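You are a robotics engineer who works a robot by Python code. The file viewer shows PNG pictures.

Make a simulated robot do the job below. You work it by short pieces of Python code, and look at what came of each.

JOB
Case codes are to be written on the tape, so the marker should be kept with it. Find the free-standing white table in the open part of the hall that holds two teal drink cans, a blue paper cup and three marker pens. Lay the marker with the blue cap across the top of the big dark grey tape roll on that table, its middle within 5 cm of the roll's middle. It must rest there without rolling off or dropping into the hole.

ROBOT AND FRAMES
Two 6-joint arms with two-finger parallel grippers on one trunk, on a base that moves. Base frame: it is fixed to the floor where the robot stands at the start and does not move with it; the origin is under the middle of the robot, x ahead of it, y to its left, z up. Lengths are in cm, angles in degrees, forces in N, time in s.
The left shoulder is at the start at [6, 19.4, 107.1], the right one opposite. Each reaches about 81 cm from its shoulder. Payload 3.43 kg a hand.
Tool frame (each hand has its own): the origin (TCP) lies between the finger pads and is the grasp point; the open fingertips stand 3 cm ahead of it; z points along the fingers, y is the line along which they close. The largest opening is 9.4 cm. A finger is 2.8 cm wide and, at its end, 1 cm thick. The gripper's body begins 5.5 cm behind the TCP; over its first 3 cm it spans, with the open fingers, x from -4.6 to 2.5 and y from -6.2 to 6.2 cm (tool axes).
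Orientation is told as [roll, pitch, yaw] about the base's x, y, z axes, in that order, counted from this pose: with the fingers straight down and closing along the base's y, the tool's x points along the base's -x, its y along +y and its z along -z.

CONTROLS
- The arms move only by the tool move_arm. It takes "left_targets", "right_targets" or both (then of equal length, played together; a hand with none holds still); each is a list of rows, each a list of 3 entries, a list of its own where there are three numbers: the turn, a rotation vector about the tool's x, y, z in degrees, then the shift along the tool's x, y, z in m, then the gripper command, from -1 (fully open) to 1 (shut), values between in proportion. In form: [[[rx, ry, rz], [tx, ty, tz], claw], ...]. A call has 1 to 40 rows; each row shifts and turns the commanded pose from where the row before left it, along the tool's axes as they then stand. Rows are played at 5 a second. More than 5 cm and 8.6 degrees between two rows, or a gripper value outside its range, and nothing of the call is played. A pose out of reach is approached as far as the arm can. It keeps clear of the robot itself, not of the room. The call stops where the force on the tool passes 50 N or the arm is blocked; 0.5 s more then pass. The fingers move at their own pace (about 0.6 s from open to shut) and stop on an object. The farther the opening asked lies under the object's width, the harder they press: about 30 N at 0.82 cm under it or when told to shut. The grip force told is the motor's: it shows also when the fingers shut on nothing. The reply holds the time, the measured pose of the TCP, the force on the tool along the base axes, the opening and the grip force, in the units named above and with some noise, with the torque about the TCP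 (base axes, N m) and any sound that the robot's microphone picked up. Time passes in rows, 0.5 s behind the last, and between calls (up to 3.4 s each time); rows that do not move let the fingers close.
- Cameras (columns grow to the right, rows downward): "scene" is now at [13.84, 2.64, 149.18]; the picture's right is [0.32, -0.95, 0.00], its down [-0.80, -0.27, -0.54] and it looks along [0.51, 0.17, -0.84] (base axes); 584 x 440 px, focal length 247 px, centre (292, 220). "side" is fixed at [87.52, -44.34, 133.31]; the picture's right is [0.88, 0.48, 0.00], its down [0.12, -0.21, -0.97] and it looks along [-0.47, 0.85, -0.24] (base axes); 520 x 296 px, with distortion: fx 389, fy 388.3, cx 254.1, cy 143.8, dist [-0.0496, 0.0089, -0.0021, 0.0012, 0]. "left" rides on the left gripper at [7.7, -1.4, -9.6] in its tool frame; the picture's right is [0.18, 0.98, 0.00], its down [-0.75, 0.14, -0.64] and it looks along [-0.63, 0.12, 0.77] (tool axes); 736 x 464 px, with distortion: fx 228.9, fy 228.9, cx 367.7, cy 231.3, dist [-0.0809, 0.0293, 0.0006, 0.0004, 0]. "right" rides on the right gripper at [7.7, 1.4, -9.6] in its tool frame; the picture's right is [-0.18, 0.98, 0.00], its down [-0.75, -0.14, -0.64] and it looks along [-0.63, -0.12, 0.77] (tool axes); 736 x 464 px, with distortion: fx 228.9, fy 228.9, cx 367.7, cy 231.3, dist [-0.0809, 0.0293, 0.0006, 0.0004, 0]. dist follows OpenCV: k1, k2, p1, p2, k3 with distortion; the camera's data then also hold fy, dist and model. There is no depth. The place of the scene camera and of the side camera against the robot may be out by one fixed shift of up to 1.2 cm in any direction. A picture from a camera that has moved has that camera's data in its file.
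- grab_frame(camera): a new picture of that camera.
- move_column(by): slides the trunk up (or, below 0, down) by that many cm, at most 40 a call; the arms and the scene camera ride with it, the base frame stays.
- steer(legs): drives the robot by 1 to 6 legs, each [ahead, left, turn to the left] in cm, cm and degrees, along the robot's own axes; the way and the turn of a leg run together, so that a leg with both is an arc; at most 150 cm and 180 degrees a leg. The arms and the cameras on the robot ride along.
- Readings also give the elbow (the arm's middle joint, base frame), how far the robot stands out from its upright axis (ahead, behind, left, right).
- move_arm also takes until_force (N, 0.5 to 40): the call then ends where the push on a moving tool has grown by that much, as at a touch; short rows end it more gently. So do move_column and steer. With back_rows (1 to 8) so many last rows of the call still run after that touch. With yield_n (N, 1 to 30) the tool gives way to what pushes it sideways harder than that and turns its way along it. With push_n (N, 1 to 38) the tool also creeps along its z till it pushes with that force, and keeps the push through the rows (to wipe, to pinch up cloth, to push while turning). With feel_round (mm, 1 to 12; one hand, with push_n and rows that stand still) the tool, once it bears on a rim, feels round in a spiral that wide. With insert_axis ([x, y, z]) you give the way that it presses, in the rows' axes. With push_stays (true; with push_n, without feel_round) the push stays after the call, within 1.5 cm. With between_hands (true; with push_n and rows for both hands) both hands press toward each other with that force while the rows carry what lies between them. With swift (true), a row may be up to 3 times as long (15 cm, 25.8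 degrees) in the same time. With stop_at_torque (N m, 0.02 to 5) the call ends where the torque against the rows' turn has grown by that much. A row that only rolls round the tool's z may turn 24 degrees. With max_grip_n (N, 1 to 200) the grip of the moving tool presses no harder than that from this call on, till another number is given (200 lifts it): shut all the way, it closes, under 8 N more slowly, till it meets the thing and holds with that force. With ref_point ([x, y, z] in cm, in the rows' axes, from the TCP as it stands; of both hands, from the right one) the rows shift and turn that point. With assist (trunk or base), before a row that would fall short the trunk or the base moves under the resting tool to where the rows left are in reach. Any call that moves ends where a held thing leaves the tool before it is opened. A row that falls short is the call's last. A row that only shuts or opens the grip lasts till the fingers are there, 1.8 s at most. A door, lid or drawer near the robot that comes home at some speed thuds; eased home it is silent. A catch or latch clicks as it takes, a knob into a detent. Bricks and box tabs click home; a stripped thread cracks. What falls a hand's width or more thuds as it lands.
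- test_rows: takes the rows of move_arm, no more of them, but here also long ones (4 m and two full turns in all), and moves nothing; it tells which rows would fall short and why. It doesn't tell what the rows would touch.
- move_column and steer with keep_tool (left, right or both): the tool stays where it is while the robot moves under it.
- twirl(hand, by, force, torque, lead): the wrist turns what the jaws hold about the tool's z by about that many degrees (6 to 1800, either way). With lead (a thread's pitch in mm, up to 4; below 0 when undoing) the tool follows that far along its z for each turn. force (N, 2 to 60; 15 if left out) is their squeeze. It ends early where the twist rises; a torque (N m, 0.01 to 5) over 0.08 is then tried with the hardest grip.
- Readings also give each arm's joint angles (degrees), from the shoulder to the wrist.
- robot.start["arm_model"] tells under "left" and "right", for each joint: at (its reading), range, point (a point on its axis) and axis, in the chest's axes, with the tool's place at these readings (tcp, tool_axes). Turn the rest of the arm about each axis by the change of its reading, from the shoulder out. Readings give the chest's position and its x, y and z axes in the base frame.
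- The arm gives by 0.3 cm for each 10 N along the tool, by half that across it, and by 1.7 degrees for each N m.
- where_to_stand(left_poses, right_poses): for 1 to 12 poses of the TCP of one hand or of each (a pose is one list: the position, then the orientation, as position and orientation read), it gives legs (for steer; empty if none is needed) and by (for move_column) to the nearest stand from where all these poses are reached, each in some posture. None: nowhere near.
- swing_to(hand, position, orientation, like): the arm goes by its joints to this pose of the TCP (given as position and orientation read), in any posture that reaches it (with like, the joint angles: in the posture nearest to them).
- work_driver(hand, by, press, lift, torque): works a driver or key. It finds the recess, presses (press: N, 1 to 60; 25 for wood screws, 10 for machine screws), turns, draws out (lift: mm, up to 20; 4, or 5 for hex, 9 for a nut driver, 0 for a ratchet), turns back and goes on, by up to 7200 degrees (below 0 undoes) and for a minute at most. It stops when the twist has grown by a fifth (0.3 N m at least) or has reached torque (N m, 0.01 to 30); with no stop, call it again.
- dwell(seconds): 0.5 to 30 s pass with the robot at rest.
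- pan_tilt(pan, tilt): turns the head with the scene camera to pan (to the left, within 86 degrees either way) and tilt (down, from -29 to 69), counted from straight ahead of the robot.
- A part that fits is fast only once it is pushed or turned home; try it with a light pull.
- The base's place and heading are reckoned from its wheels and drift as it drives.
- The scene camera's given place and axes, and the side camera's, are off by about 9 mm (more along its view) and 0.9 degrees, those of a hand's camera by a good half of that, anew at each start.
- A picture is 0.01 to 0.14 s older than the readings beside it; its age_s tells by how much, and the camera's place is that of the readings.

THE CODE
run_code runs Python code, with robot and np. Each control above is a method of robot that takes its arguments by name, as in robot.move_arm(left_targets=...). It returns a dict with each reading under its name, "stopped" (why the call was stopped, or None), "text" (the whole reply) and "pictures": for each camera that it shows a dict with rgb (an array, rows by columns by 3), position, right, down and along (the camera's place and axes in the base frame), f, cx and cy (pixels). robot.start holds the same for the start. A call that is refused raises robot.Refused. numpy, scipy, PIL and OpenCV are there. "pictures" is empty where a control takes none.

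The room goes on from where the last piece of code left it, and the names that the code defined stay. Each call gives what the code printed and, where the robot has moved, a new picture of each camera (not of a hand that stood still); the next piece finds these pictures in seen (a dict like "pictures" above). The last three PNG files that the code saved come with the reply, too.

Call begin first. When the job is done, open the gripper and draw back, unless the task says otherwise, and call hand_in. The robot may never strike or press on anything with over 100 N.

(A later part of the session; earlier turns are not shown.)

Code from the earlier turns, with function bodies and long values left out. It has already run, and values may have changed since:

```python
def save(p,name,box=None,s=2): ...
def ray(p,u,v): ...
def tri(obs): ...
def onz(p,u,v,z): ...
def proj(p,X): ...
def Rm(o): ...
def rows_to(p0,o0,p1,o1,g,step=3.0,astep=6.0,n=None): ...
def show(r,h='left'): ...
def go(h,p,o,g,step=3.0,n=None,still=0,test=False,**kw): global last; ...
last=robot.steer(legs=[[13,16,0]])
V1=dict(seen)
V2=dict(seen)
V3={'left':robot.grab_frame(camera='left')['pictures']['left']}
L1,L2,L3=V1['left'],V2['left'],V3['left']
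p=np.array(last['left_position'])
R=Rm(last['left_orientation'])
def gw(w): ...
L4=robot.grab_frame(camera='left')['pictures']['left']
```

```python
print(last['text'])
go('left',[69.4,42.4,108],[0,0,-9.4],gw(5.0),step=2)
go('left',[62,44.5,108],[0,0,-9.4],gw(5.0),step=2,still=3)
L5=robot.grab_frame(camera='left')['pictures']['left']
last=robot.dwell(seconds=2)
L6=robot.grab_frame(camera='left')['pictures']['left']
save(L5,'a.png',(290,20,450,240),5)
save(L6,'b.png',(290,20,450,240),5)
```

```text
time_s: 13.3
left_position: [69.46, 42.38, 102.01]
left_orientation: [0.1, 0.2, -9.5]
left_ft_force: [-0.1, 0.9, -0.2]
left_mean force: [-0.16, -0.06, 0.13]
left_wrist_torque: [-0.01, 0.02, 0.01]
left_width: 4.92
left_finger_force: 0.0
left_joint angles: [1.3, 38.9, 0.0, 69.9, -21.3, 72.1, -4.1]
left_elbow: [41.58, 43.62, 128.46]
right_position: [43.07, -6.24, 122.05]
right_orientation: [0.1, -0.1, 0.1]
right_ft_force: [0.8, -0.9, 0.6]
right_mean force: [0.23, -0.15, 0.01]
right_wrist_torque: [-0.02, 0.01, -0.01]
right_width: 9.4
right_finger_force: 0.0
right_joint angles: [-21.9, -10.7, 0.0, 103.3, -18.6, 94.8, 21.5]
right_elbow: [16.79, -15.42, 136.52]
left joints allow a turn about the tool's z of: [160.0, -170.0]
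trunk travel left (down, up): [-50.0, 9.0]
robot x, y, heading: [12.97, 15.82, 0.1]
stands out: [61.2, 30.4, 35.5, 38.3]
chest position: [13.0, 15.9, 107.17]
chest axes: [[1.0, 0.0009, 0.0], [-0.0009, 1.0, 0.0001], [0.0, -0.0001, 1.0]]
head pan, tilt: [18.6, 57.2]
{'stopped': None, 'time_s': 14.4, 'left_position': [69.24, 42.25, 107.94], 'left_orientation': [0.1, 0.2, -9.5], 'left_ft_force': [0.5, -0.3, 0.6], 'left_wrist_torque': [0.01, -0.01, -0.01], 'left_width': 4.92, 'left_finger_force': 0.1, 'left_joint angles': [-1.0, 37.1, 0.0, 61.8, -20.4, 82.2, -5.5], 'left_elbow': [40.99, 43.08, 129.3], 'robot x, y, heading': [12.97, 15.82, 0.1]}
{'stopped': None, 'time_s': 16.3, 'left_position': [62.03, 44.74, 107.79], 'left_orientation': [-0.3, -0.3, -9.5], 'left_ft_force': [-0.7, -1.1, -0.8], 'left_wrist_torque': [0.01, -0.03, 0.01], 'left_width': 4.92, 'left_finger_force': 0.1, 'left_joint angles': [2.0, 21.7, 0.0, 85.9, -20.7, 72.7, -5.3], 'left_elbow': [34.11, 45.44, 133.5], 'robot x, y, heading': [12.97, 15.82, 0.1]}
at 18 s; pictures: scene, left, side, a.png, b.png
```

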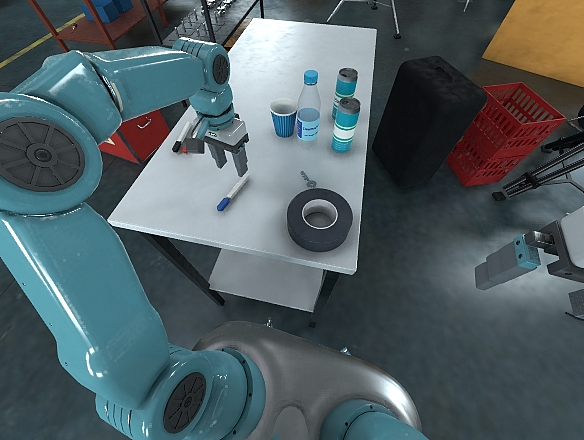

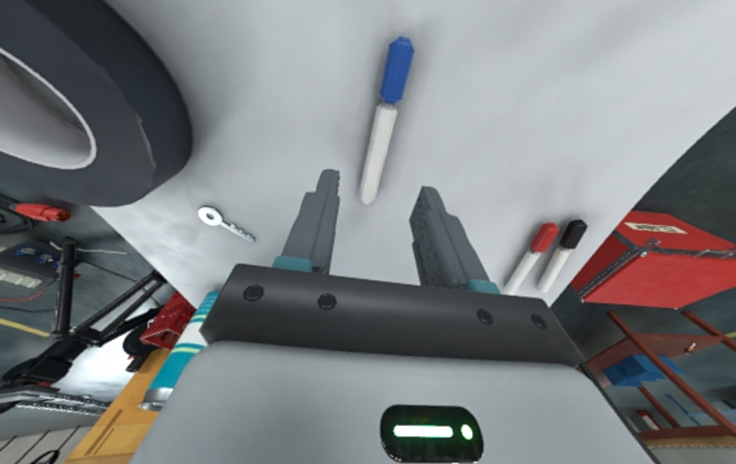

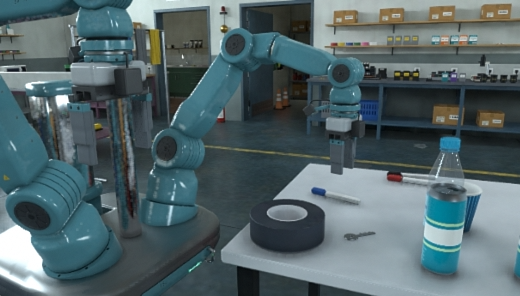

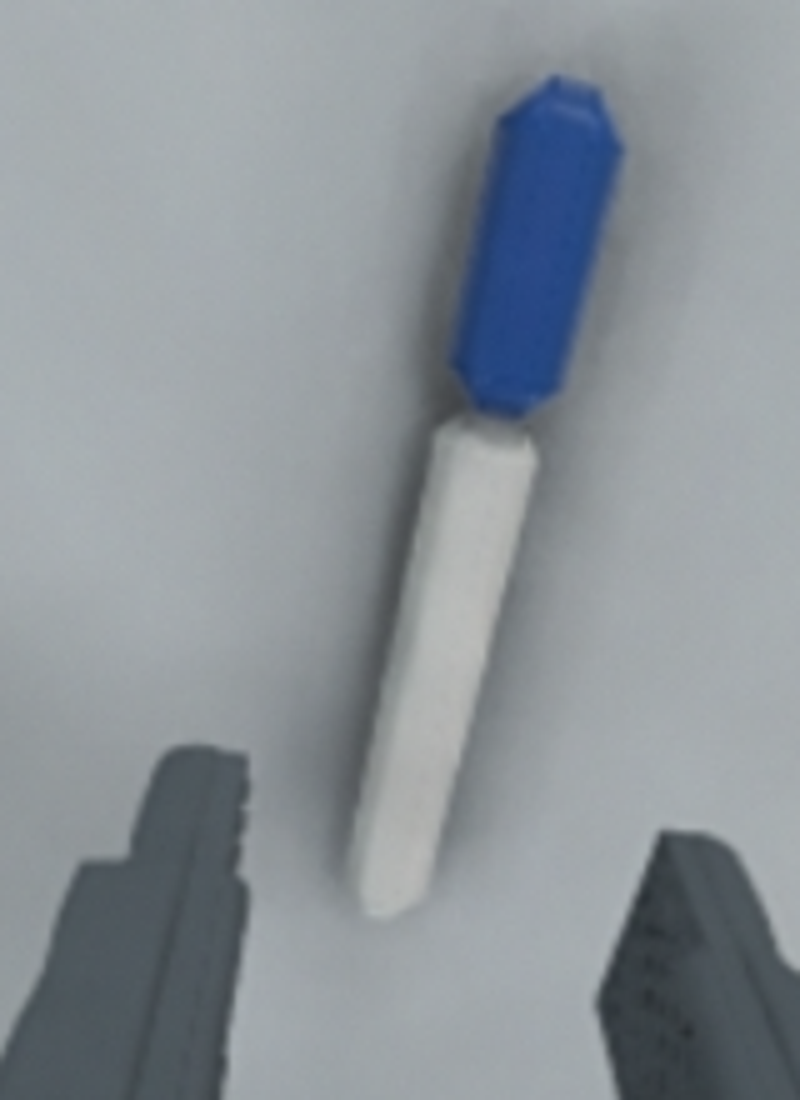

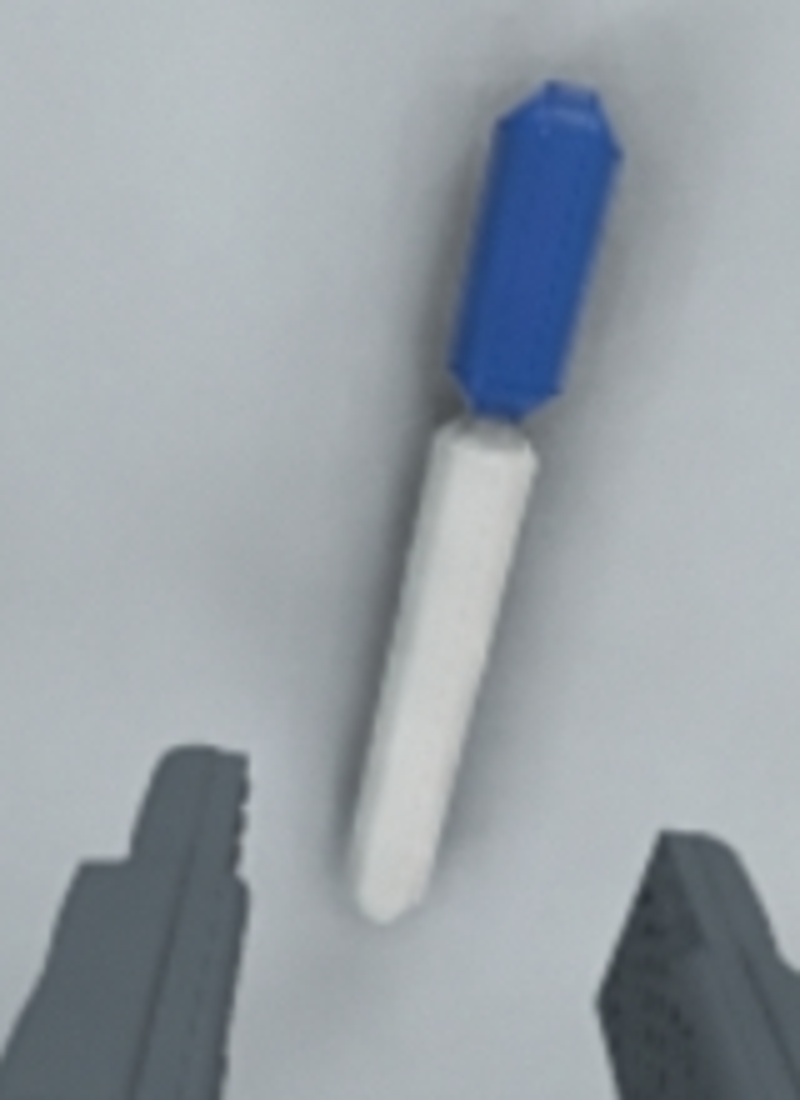

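```python
a=onz(L6,403.9,36.5,97.35);b=onz(L6,366.9,201.5,97.35)
print(a,b,np.linalg.norm(a-b),tri([(L6,366.9,201.5),(L4,405.5,152)]))
m=(a+b)/2;yaw=np.degrees(np.arctan2(b[1]-a[1],b[0]-a[0]));print(m,yaw)
tgt=m+np.array([-0.1,-0.55,0])
go('left',[tgt[0],tgt[1],102],[0,0,yaw],gw(5.0),step=1.5,still=3,until_force=5)
L7=robot.grab_frame(camera='left')['pictures']['left']
save(L7,'a.png',(260,0,500,300),3.5)
save(robot.grab_frame(camera='side')['pictures']['side'],'b.png',(290,130,410,230),8)
```

```text
[53.41 46.89 97.35] [66.94 44.6  97.35] 13.722426899058345 (array([66.8 , 44.62, 97.59]), [0.03, 0.03])
[60.175 45.745 97.35 ] -9.606470863969074
{'stopped': None, 'time_s': 21.5, 'left_position': [60.17, 45.1, 102.06], 'left_orientation': [0.2, 0.0, -9.5], 'left_ft_force': [-0.3, 0.8, 0.4], 'left_wrist_torque': [0.04, 0.01, 0.01], 'left_width': 4.92, 'left_finger_force': 0.0, 'left_joint angles': [5.3, 21.6, 0.0, 97.2, -23.1, 61.3, -3.6], 'left_elbow': [34.02, 46.52, 133.16], 'robot x, y, heading': [12.97, 15.82, 0.1]}
at 22 s; pictures: scene, left, side, a.png, b.png
```

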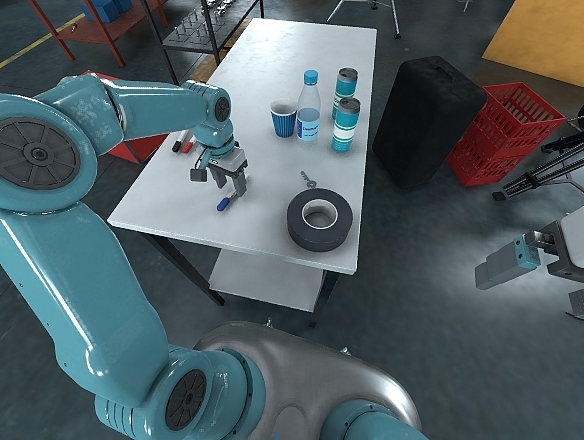

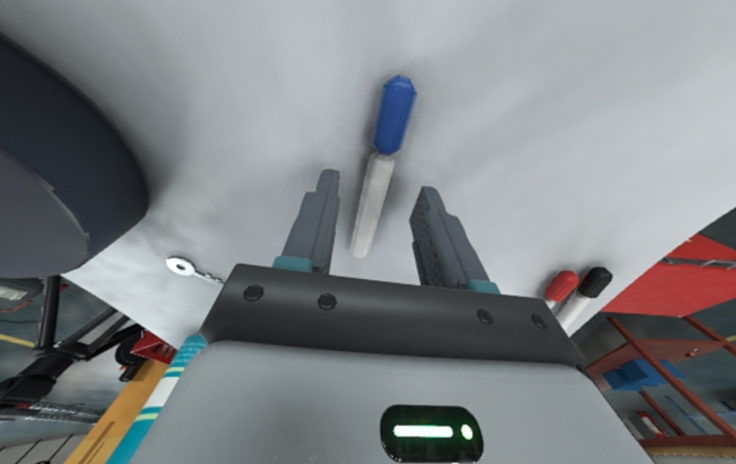

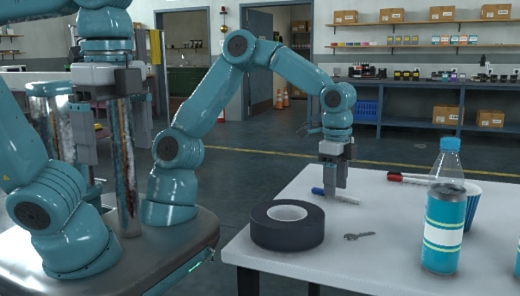

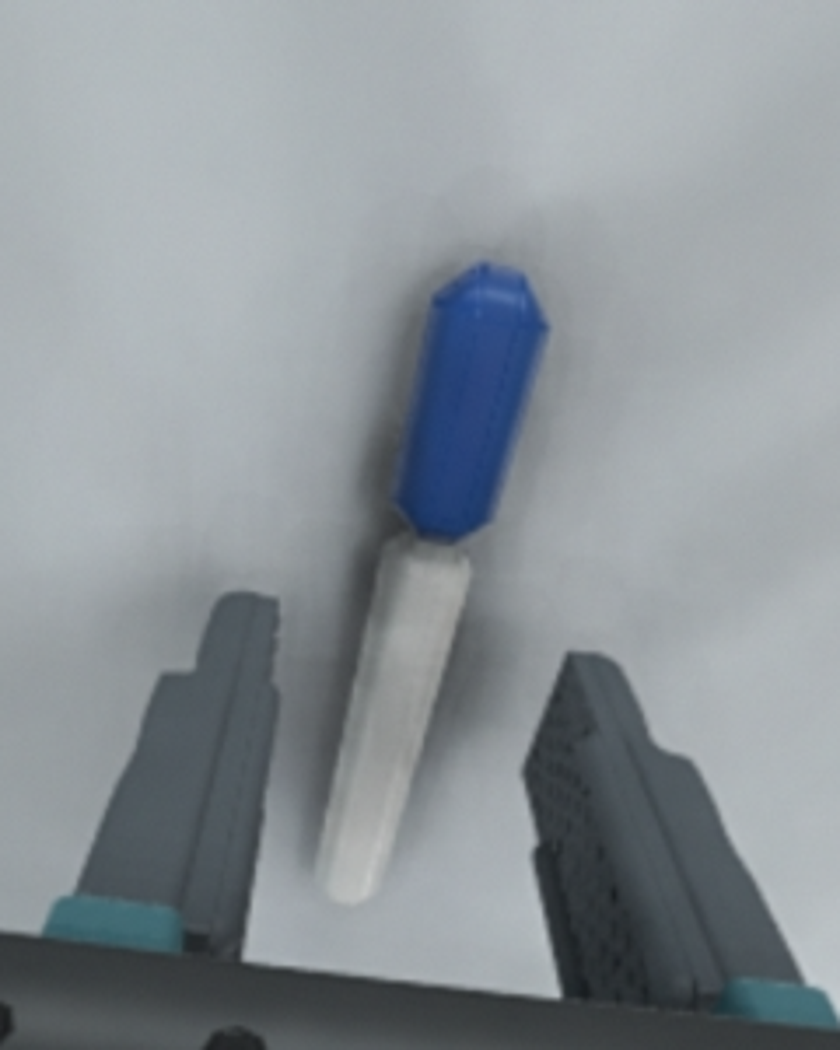

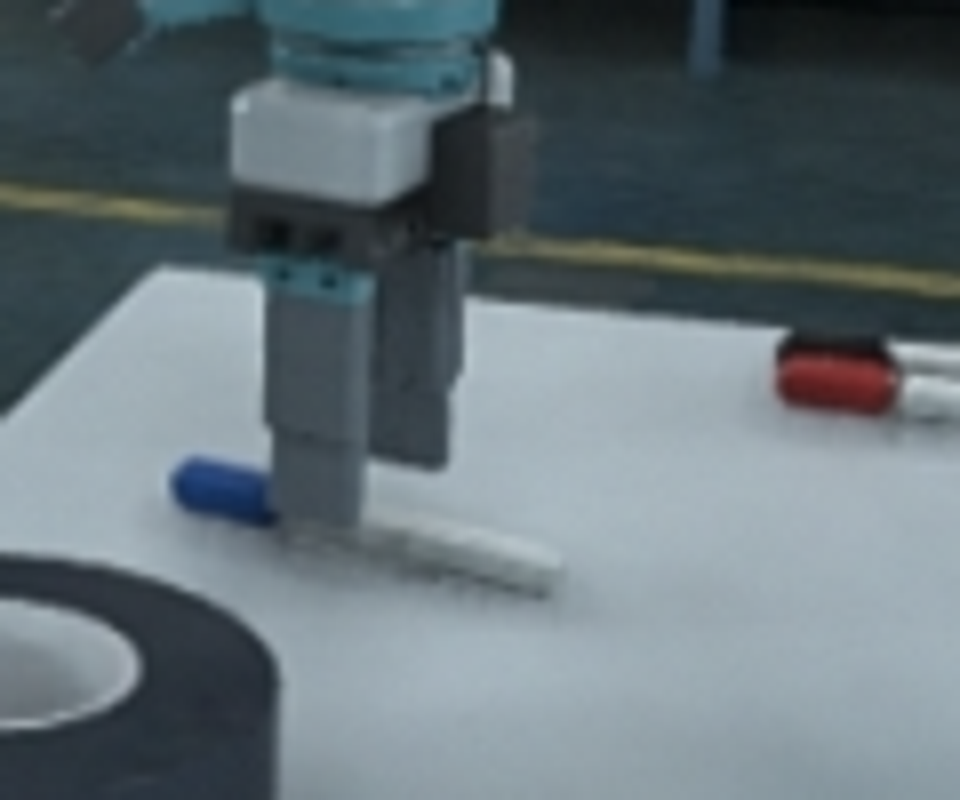

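```python
g=gw(5.0)
rows=[[[0,0,0],[0,0,0.004],g]]*4+[[[0,0,0],[0,0,0.001],g]]*16
last=robot.move_arm(left_targets=rows,until_force=3);show(last)
ztouch=last['left_position'][2]
if last['stopped']:
    last=robot.move_arm(left_targets=[[[0,0,0],[0,0,-0.002],g]]+[[[0,0,0],[0,0,0],g]]*3);print(last['text'][:400])
L8=robot.grab_frame(camera='left')['pictures']['left']
save(L8,'a.png',(260,0,500,300),3.5)
save(robot.grab_frame(camera='side')['pictures']['side'],'b.png',(290,130,410,230),8)
```

```text
{'stopped': "stopped in row 13 (left hand): the force on the tool changed by as much as was asked; the commanded pose now lies on the row's line, as far along as the tool got", 'time_s': 24.6, 'left_position': [60.17, 45.06, 99.96], 'left_orientation': [0.2, 0.0, -9.5], 'left_ft_force': [-0.3, -0.3, 0.4], 'left_wrist_torque': [0.0, 0.0, 0.01], 'left_width': 4.92, 'left_finger_force': 0.1, 'left_joint angles': [6.3, 23.1, 0.0, 99.0, -23.9, 57.9, -3.0], 'left_elbow': [34.67, 46.34, 132.52], 'robot x, y, heading': [12.97, 15.82, 0.1]}
time_s: 25.4
left_position: [60.12, 45.12, 100.24]
left_orientation: [0.2, 0.0, -9.5]
left_ft_force: [0.0, 0.1, 1.1]
left_mean force: [0.21, -0.03, 0.12]
left_wrist_torque: [-0.01, -0.01, 0.02]
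left_width: 4.92
left_finger_force: 0.0
left_joint angles: [6.2, 22.9, 0.0, 98.9, -23.9, 58.2, -3.0]
left_elbow: [34.39, 46.52, 132.66]
right_position: [43.03, -6.24, 122.12]
right_orientation: [0.1, -0.1,
at 25 s; pictures: scene, left, side, a.png, b.png
```

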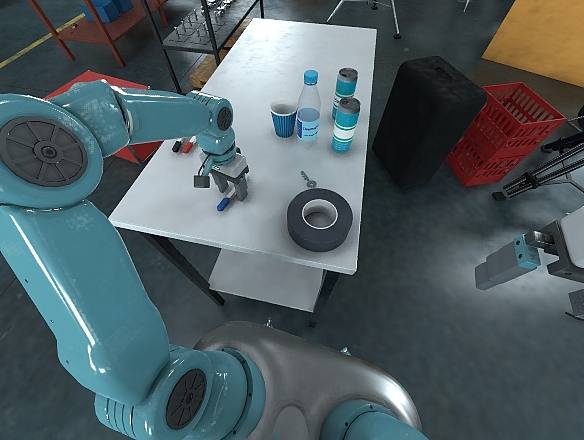

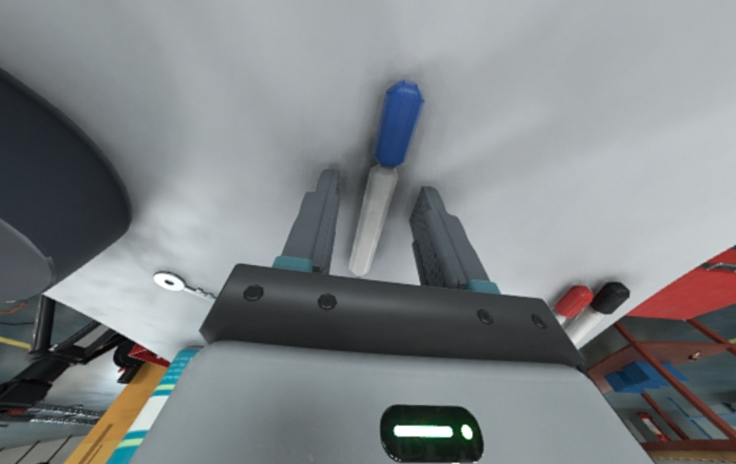

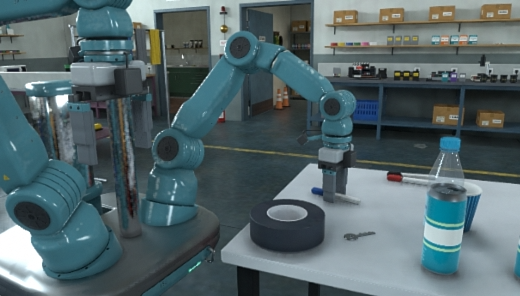

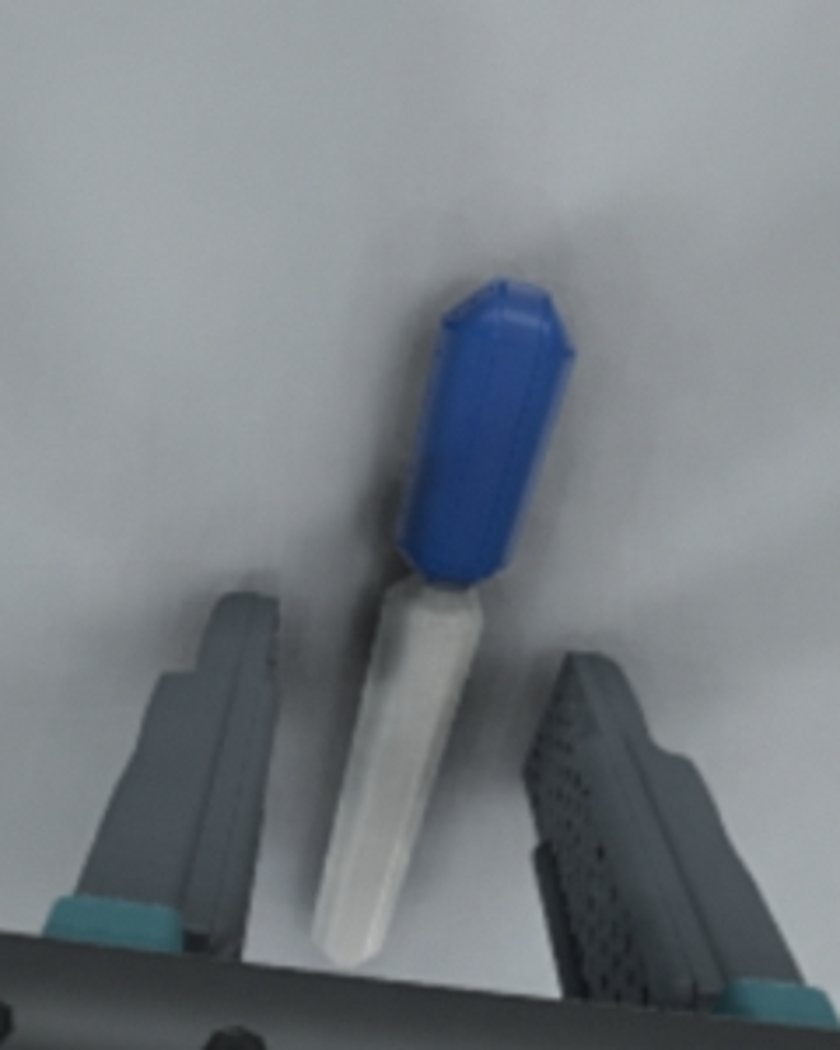

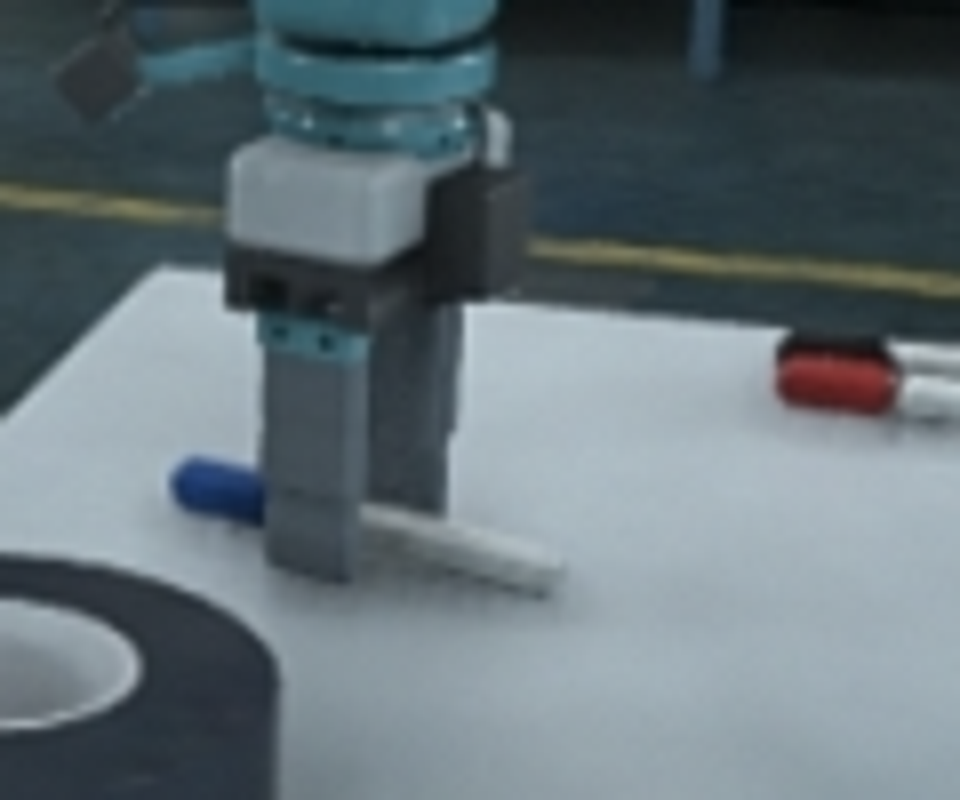

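```python
Z=[0,0,0]
last=robot.move_arm(left_targets=[[Z,Z,gw(3.6)],[Z,Z,gw(2.6)],[Z,Z,gw(2.6)]])
last=robot.move_arm(left_targets=[[Z,Z,1]]*5,max_grip_n=12);show(last)
zgrasp=last['left_position'][2];pgrasp=np.array(last['left_position']);ograsp=last['left_orientation']
L9=robot.grab_frame(camera='left')['pictures']['left']
last=robot.move_arm(left_targets=[[Z,[0,0,-0.005],1]]*2+[[Z,[0,0,-0.01],1]]*3+[[Z,Z,1]]*3);print(last['text'][:400])
L10=robot.grab_frame(camera='left')['pictures']['left']
save(L9,'a.png',(300,50,480,300),3.5)
save(L10,'b.png',(300,50,480,300),3.5)
save(robot.grab_frame(camera='side')['pictures']['side'],'c.png',(290,130,410,230),8)
```

```text
{'stopped': None, 'time_s': 28.4, 'left_position': [60.12, 45.12, 100.24], 'left_orientation': [0.2, 0.0, -9.5], 'left_ft_force': [-0.3, -1.0, 0.4], 'left_wrist_torque': [0.01, 0.0, -0.02], 'left_width': 1.51, 'left_finger_force': 11.2, 'left_joint angles': [6.2, 22.9, 0.0, 99.0, -23.9, 58.1, -3.0], 'left_elbow': [34.56, 46.68, 132.7], 'robot x, y, heading': [12.97, 15.82, 0.1]}
time_s: 30.1
left_position: [60.2, 45.1, 104.2]
left_orientation: [0.2, 0.0, -9.5]
left_ft_force: [0.5, 0.3, -0.8]
left_mean force: [-0.3, 0.31, 0.08]
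left_wrist_torque: [0.0, 0.0, -0.02]
left_width: 1.51
left_finger_force: 11.7
left_joint angles: [4.2, 20.3, 0.0, 95.0, -22.4, 64.9, -4.1]
left_elbow: [33.17, 45.94, 133.86]
right_position: [43.03, -6.25, 122.12]
right_orientation: [0.1, -0.1, 0.1]
at 30 s; pictures: scene, left, side, a.png, b.png, c.png
```

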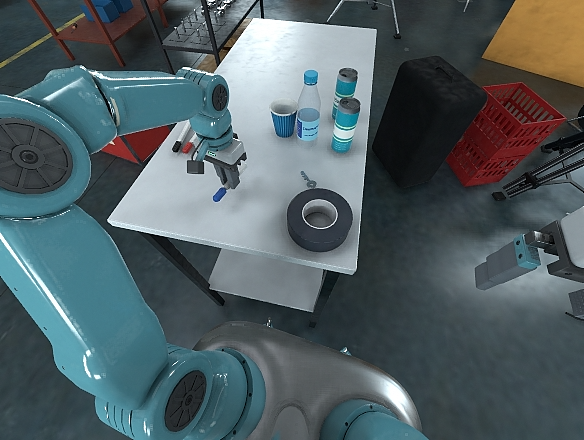

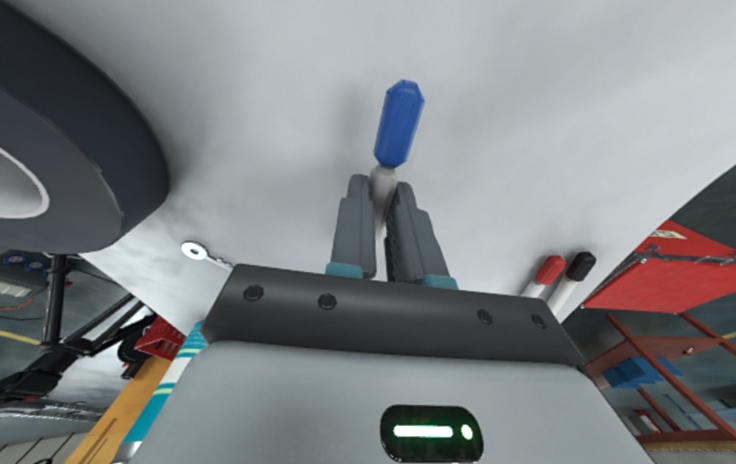

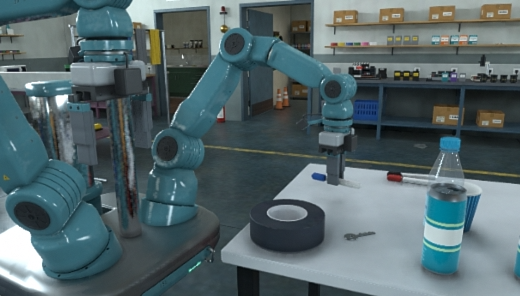

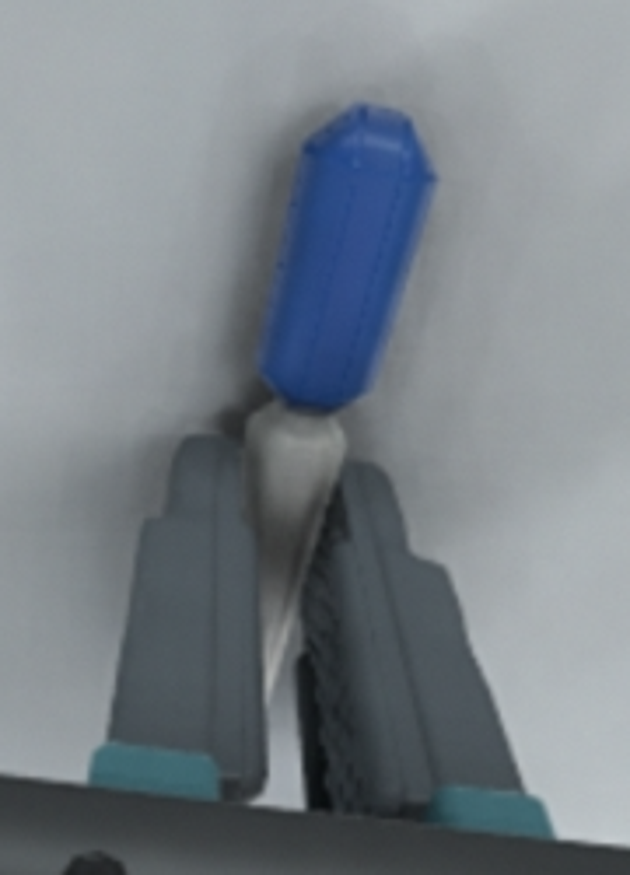

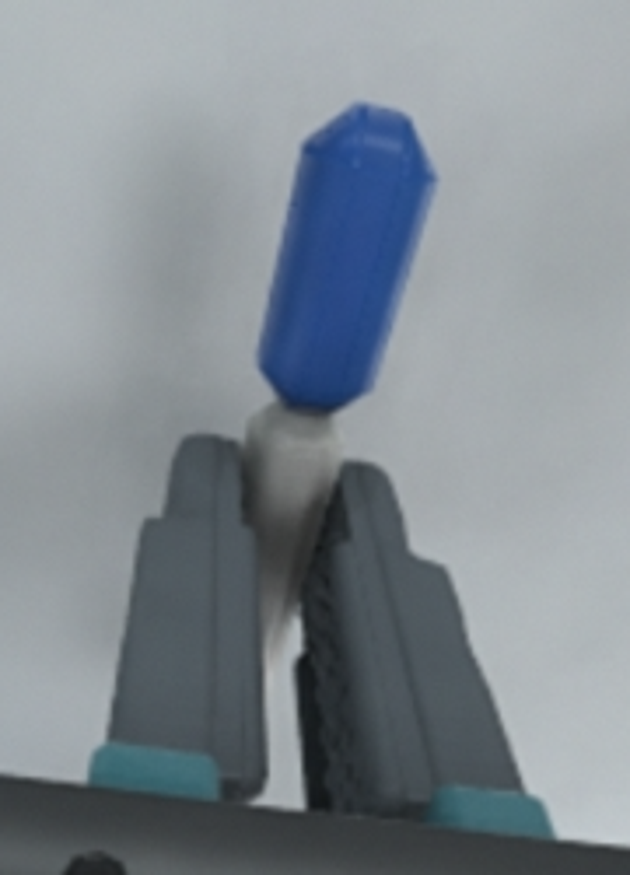

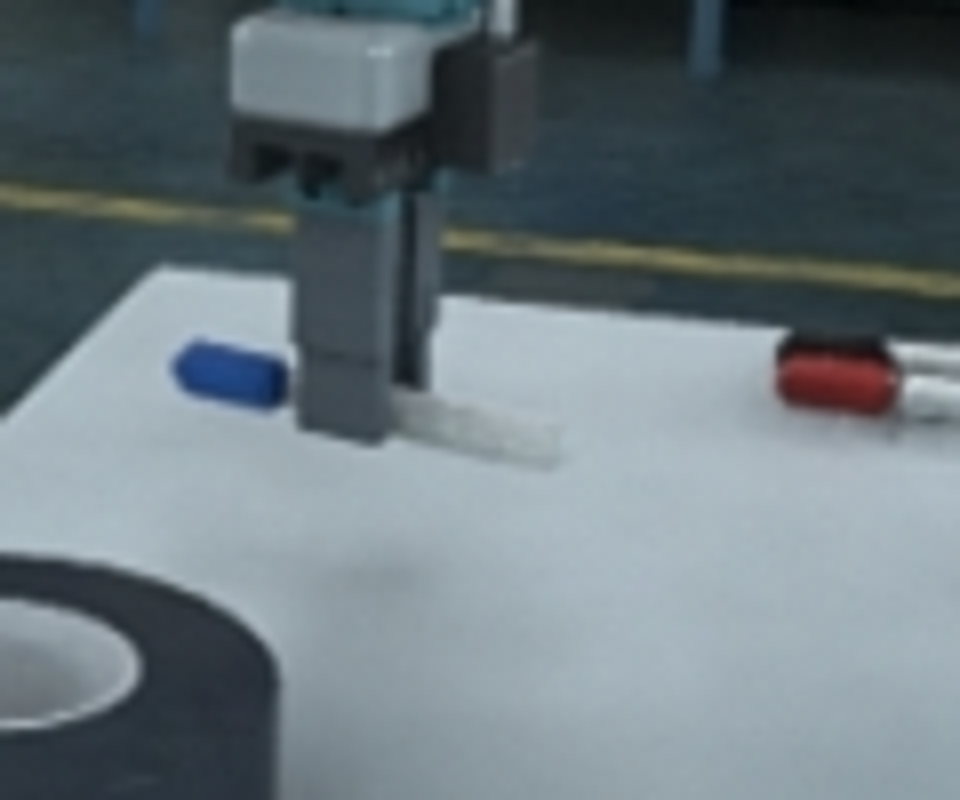

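```python
o=[0.2,0,-9.5]
go('left',[60.1,45.1,113],o,1,step=2)
go('left',[56,32,113],o,1,step=2,still=3)
L11=robot.grab_frame(camera='left')['pictures']['left']
go('left',[58,21.8,112],o,1,step=2,still=3)
L12=robot.grab_frame(camera='left')['pictures']['left']
save(L11,'a.png',(100,0,450,300),3)
save(L12,'b.png',(220,0,540,300),3)
```

```text
{'stopped': None, 'time_s': 31.6, 'left_position': [60.21, 45.13, 112.96], 'left_orientation': [0.2, 0.0, -9.5], 'left_ft_force': [0.1, 0.3, -0.5], 'left_wrist_torque': [0.01, 0.02, 0.01], 'left_width': 1.51, 'left_finger_force': 11.8, 'left_joint angles': [0.1, 17.2, 0.0, 82.6, -20.5, 80.7, -6.2], 'left_elbow': [31.65, 45.53, 134.46], 'robot x, y, heading': [12.97, 15.82, 0.1]}
{'stopped': None, 'time_s': 33.7, 'left_position': [56.04, 31.72, 112.98], 'left_orientation': [0.2, -0.1, -9.5], 'left_ft_force': [0.4, -0.8, 0.0], 'left_wrist_torque': [0.0, -0.01, -0.01], 'left_width': 1.51, 'left_finger_force': 11.3, 'left_joint angles': [-18.6, 14.4, 0.0, 95.8, -19.7, 77.2, 14.7], 'left_elbow': [29.78, 42.23, 136.77], 'robot x, y, heading': [12.97, 15.82, 0.1]}
{'stopped': None, 'time_s': 35.8, 'left_position': [57.93, 21.97, 112.11], 'left_orientation': [0.2, 0.0, -9.5], 'left_ft_force': [0.1, -0.8, -0.4], 'left_wrist_torque': [0.0, -0.02, 0.02], 'left_width': 1.51, 'left_finger_force': 11.9, 'left_joint angles': [-28.7, 26.0, 0.0, 87.0, -18.1, 77.6, 24.8], 'left_elbow': [33.92, 36.95, 135.27], 'robot x, y, heading': [12.97, 15.82, 0.0]}
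at 36 s; pictures: scene, left, side, a.png, b.png
```

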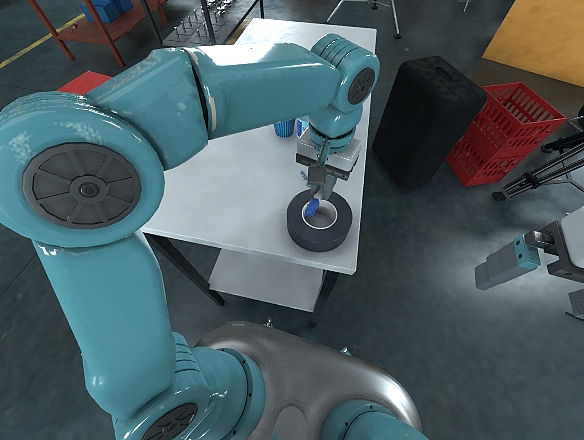

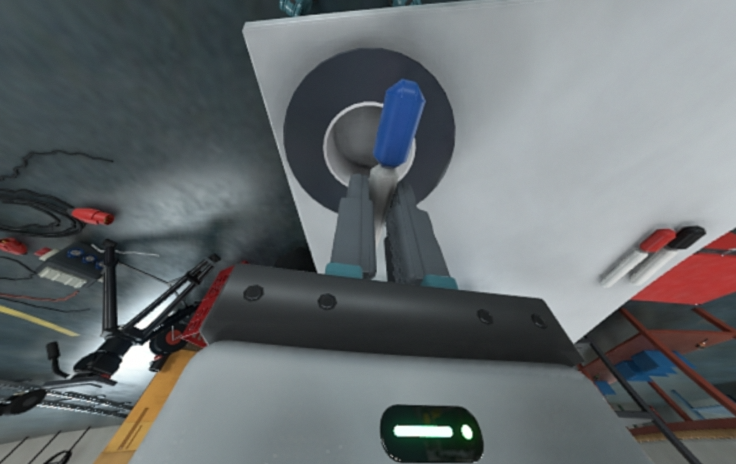

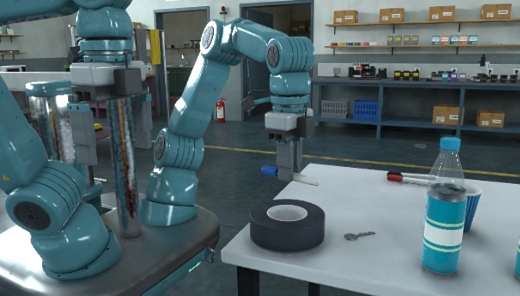

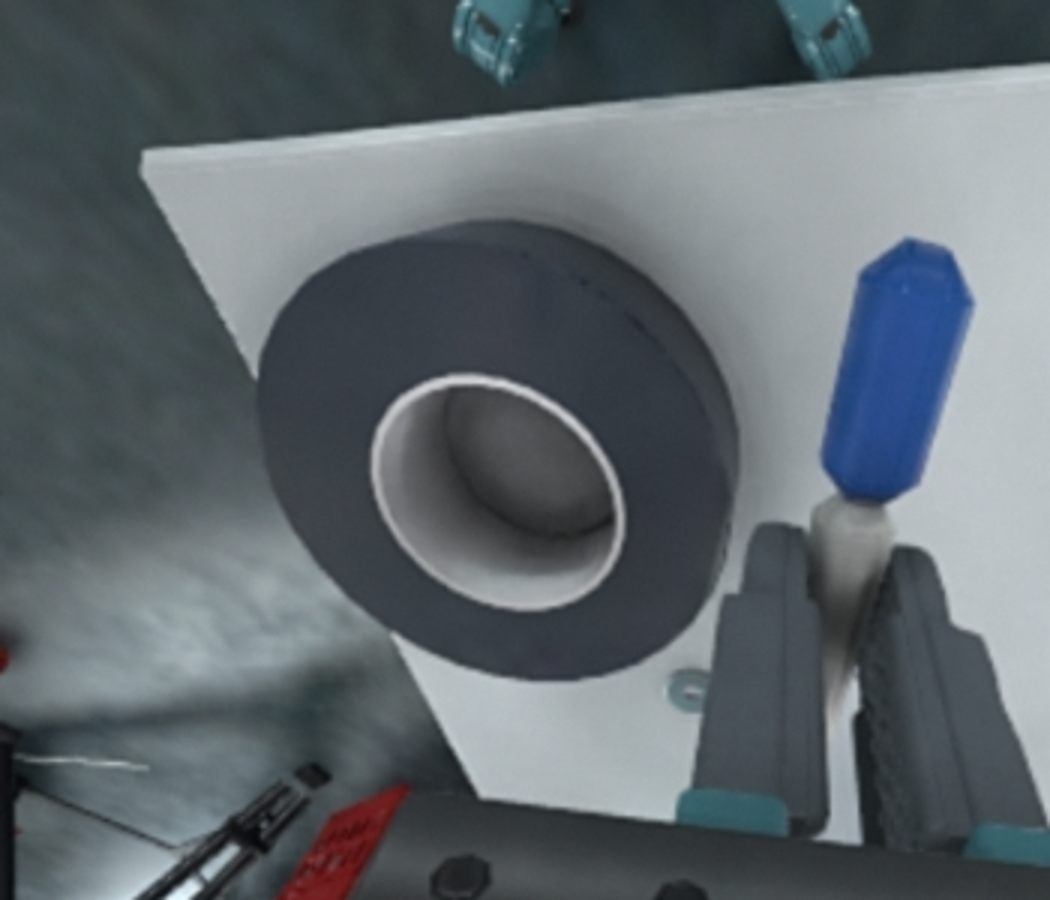

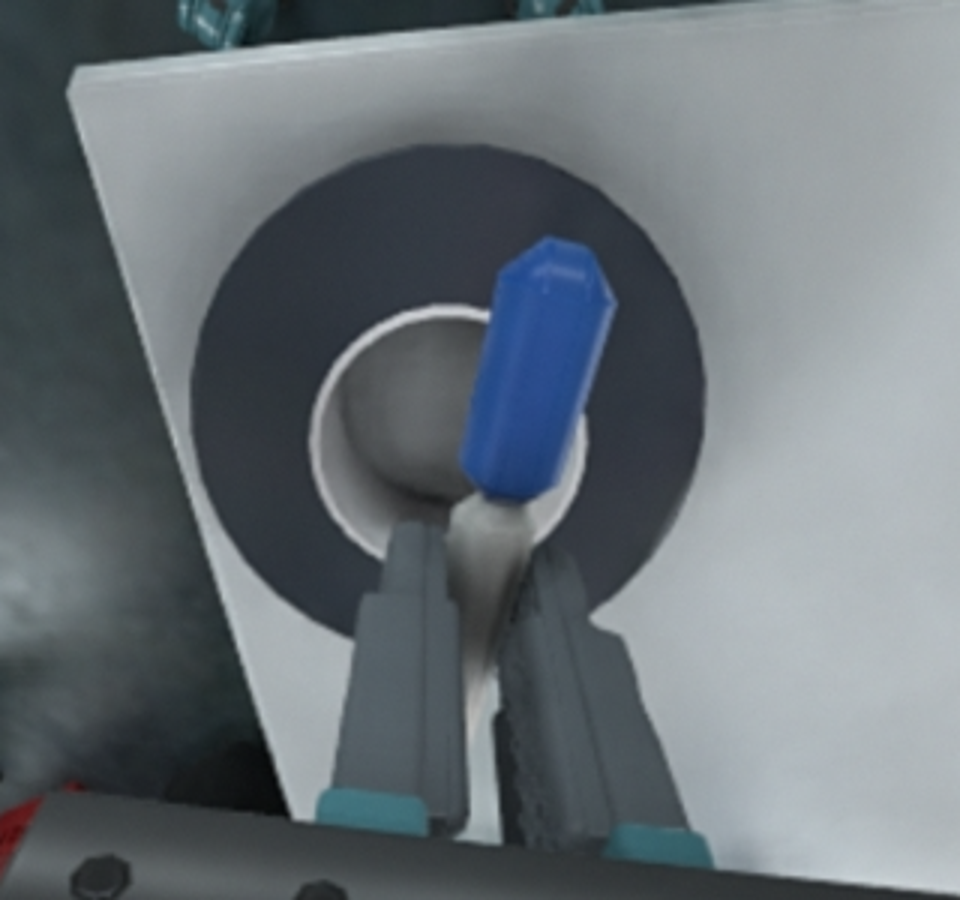

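```python
from scipy.optimize import least_squares
def px(pts,x0,y0,s): return [(x0+u/s-0.5,y0+v/s-0.5) for u,v in pts]
e11=px([(371,465),(385,415),(425,383),(470,374),(530,386),(590,432),(620,485),(626,520),(612,568),(575,600),(525,611),(460,594),(405,548)],100,0,3)
e12=px([(310,440),(322,385),(360,336),(410,309),(450,304),(485,310),(587,440),(578,492),(548,536),(380,556),(335,512)],220,0,3)
def res(x):
    r=[]
    for p,e in ((L11,e11),(L12,e12)):
        for u,v in e:
            o_,d=ray(p,u,v);q=o_+d*(x[2]-o_[2])/d[2]
            r.append(np.hypot(q[0]-x[0],q[1]-x[1])-x[3])
    return r
f=least_squares(res,[58,22,102,4]);print(f.x,np.std(f.fun))
for uv in px([(190,400),(450,143),(706,390),(350,636),(240,240),(640,220)],220,0,3):
    q=onz(L12,*uv,f.x[2]);print(q,np.hypot(q[0]-f.x[0],q[1]-f.x[1]))
# marker ends as the same camera saw them before the grasp, relative to the grasp
print(tri([(L6,403.9,36.5),(L8,409,80)]), onz(L8,404.5,81,97.8),onz(L8,358.5,273,97.8),pgrasp)
```

```text
[ 57.32385264  22.1956588  102.35936165   3.96037802] 0.045258183876904626
[ 55.86  15.03 102.36] 7.313653713144151
[ 50.1   22.01 102.36] 7.226238031582205
[ 55.33  29.12 102.36] 7.2056886782527245
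[ 63.71  18.93 102.36] 7.17268468483118
[ 52.05  17.   102.36] 7.403269009625693
[ 51.46  26.57 102.36] 7.315711081425716
(array([53.43, 46.78, 99.  ]), [0.09, 0.09]) [53.57 46.85 97.8 ] [66.85 44.73 97.8 ] [ 60.12  45.12 100.24]
at 36 s; pictures: none, as the robot has not moved
```

```python
go('left',[57.2,21.5,107],o,1,step=1,still=3,until_force=3)
L13=robot.grab_frame(camera='left')['pictures']['left']
save(L13,'a.png',(230,20,530,300),3)
save(robot.grab_frame(camera='side')['pictures']['side'],'b.png',(230,160,350,260),8)
save(robot.grab_frame(camera='right')['pictures']['right'],'c.png',(480,110,680,270),5)
```

```text
{'stopped': None, 'time_s': 38.6, 'left_position': [57.22, 21.43, 107.0], 'left_orientation': [0.2, 0.0, -9.5], 'left_ft_force': [0.0, 0.4, -0.6], 'left_wrist_torque': [-0.03, -0.03, 0.02], 'left_width': 1.51, 'left_finger_force': 11.4, 'left_joint angles': [-27.8, 26.9, 0.0, 96.2, -19.4, 67.7, 27.3], 'left_elbow': [34.81, 37.29, 135.22], 'robot x, y, heading': [12.97, 15.82, 0.1]}
at 39 s; pictures: scene, left, side, a.png, b.png, c.png
```

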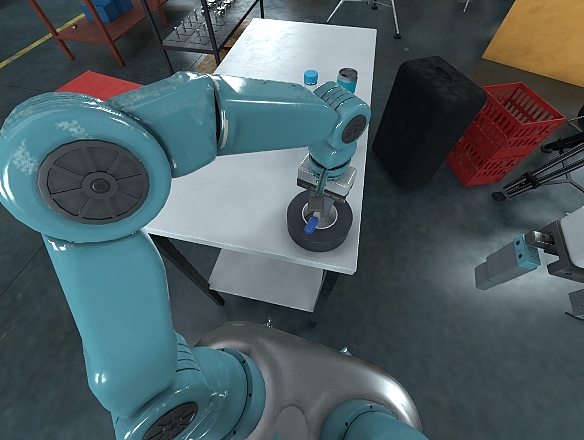

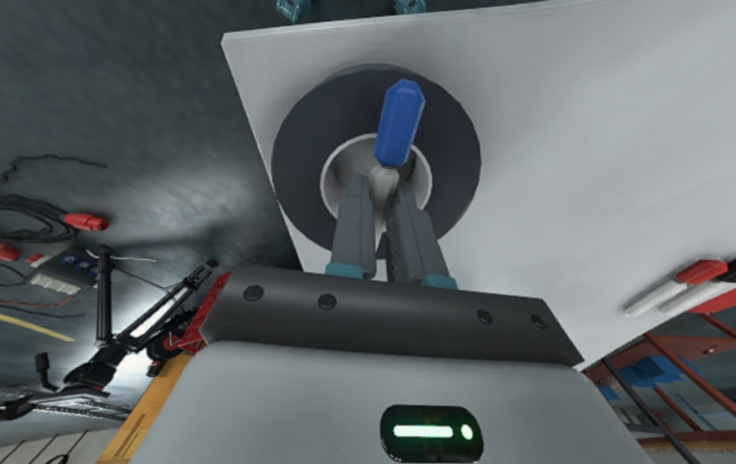

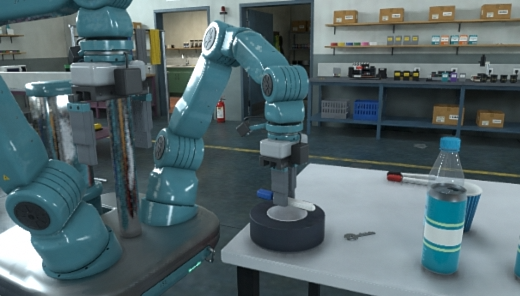

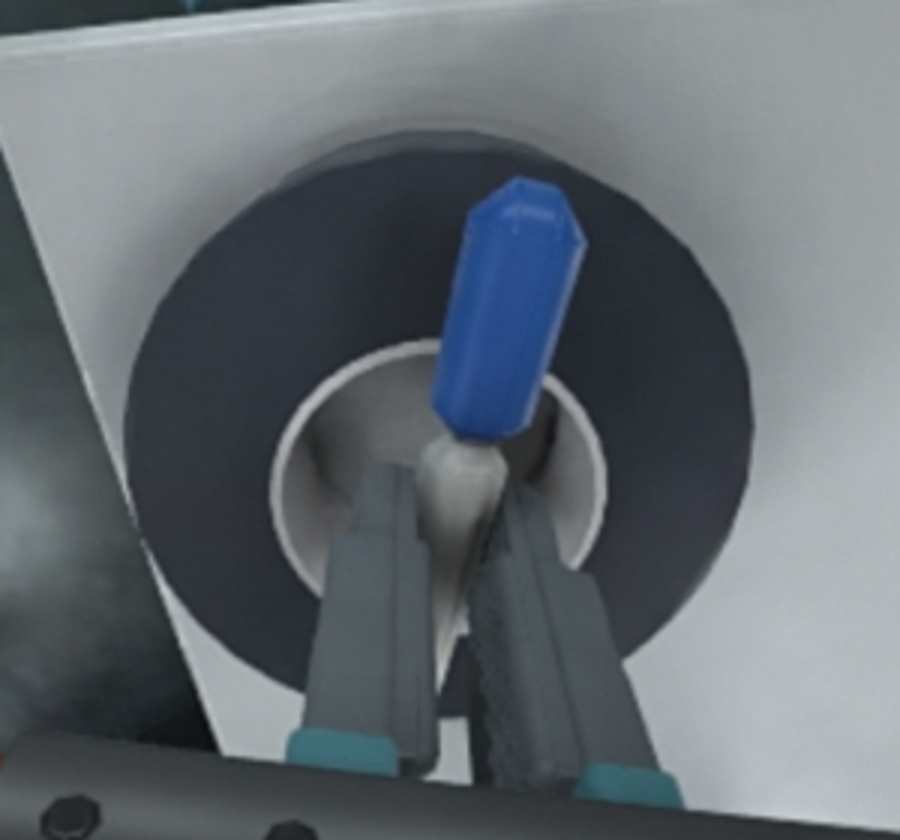

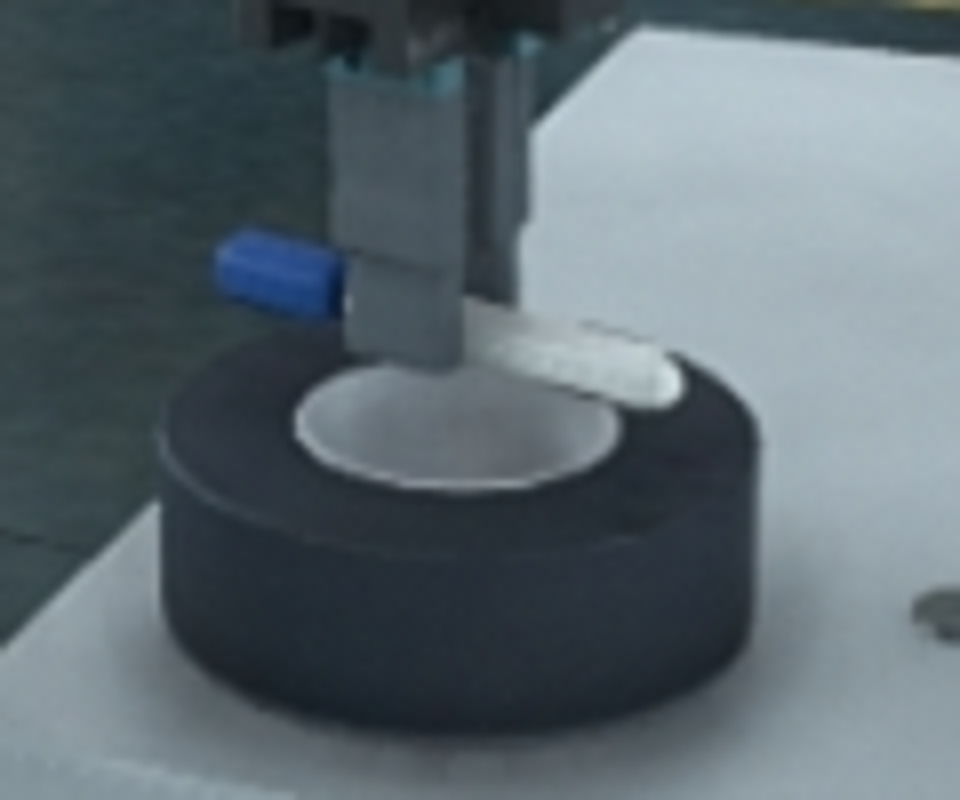

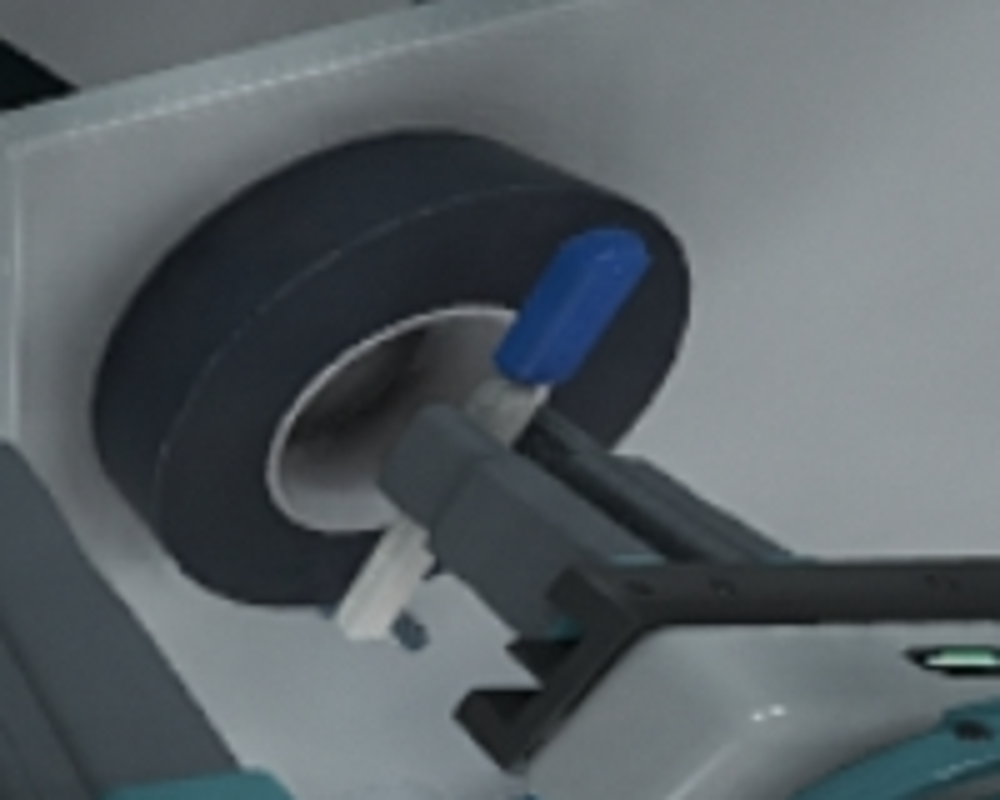

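```python
rows=[[Z,[0,0,0.002],1]]*4+[[Z,[0,0,0.0005],1]]*30
last=robot.move_arm(left_targets=rows,until_force=2.0);show(last)
last=robot.dwell(seconds=1);print(last['text'][:300])
L14=robot.grab_frame(camera='left')['pictures']['left']
save(L14,'a.png',(230,20,530,300),3)
save(robot.grab_frame(camera='side')['pictures']['side'],'b.png',(230,160,350,260),8)
save(robot.grab_frame(camera='right')['pictures']['right'],'c.png',(480,110,680,270),5)
```

```text
{'stopped': "stopped in row 26 (left hand): the force on the tool changed by as much as was asked; the commanded pose now lies on the row's line, as far along as the tool got", 'time_s': 44.3, 'left_position': [57.12, 21.42, 105.29], 'left_orientation': [0.2, 0.0, -9.5], 'left_ft_force': [0.6, 0.2, -0.5], 'left_wrist_torque': [0.02, 0.01, 0.0], 'left_width': 1.51, 'left_finger_force': 11.3, 'left_joint angles': [-27.1, 27.9, 0.0, 98.4, -20.0, 64.6, 27.9], 'left_elbow': [35.19, 36.85, 134.81], 'robot x, y, heading': [12.97, 15.82, 0.1]}
time_s: 45.3
left_position: [57.12, 21.41, 105.29]
left_orientation: [0.2, 0.0, -9.5]
left_ft_force: [0.1, -0.5, 0.5]
left_mean force: [0.07, 0.07, 0.18]
left_wrist_torque: [-0.02, -0.01, -0.01]
left_width: 1.51
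left_finger_force: 11.6
left_joint angles: [-27.1, 27.9, 0.0, 98.4, -20.0, 64.6, 27.9]
l
at 45 s; pictures: scene, left, side, a.png, b.png, c.png
```

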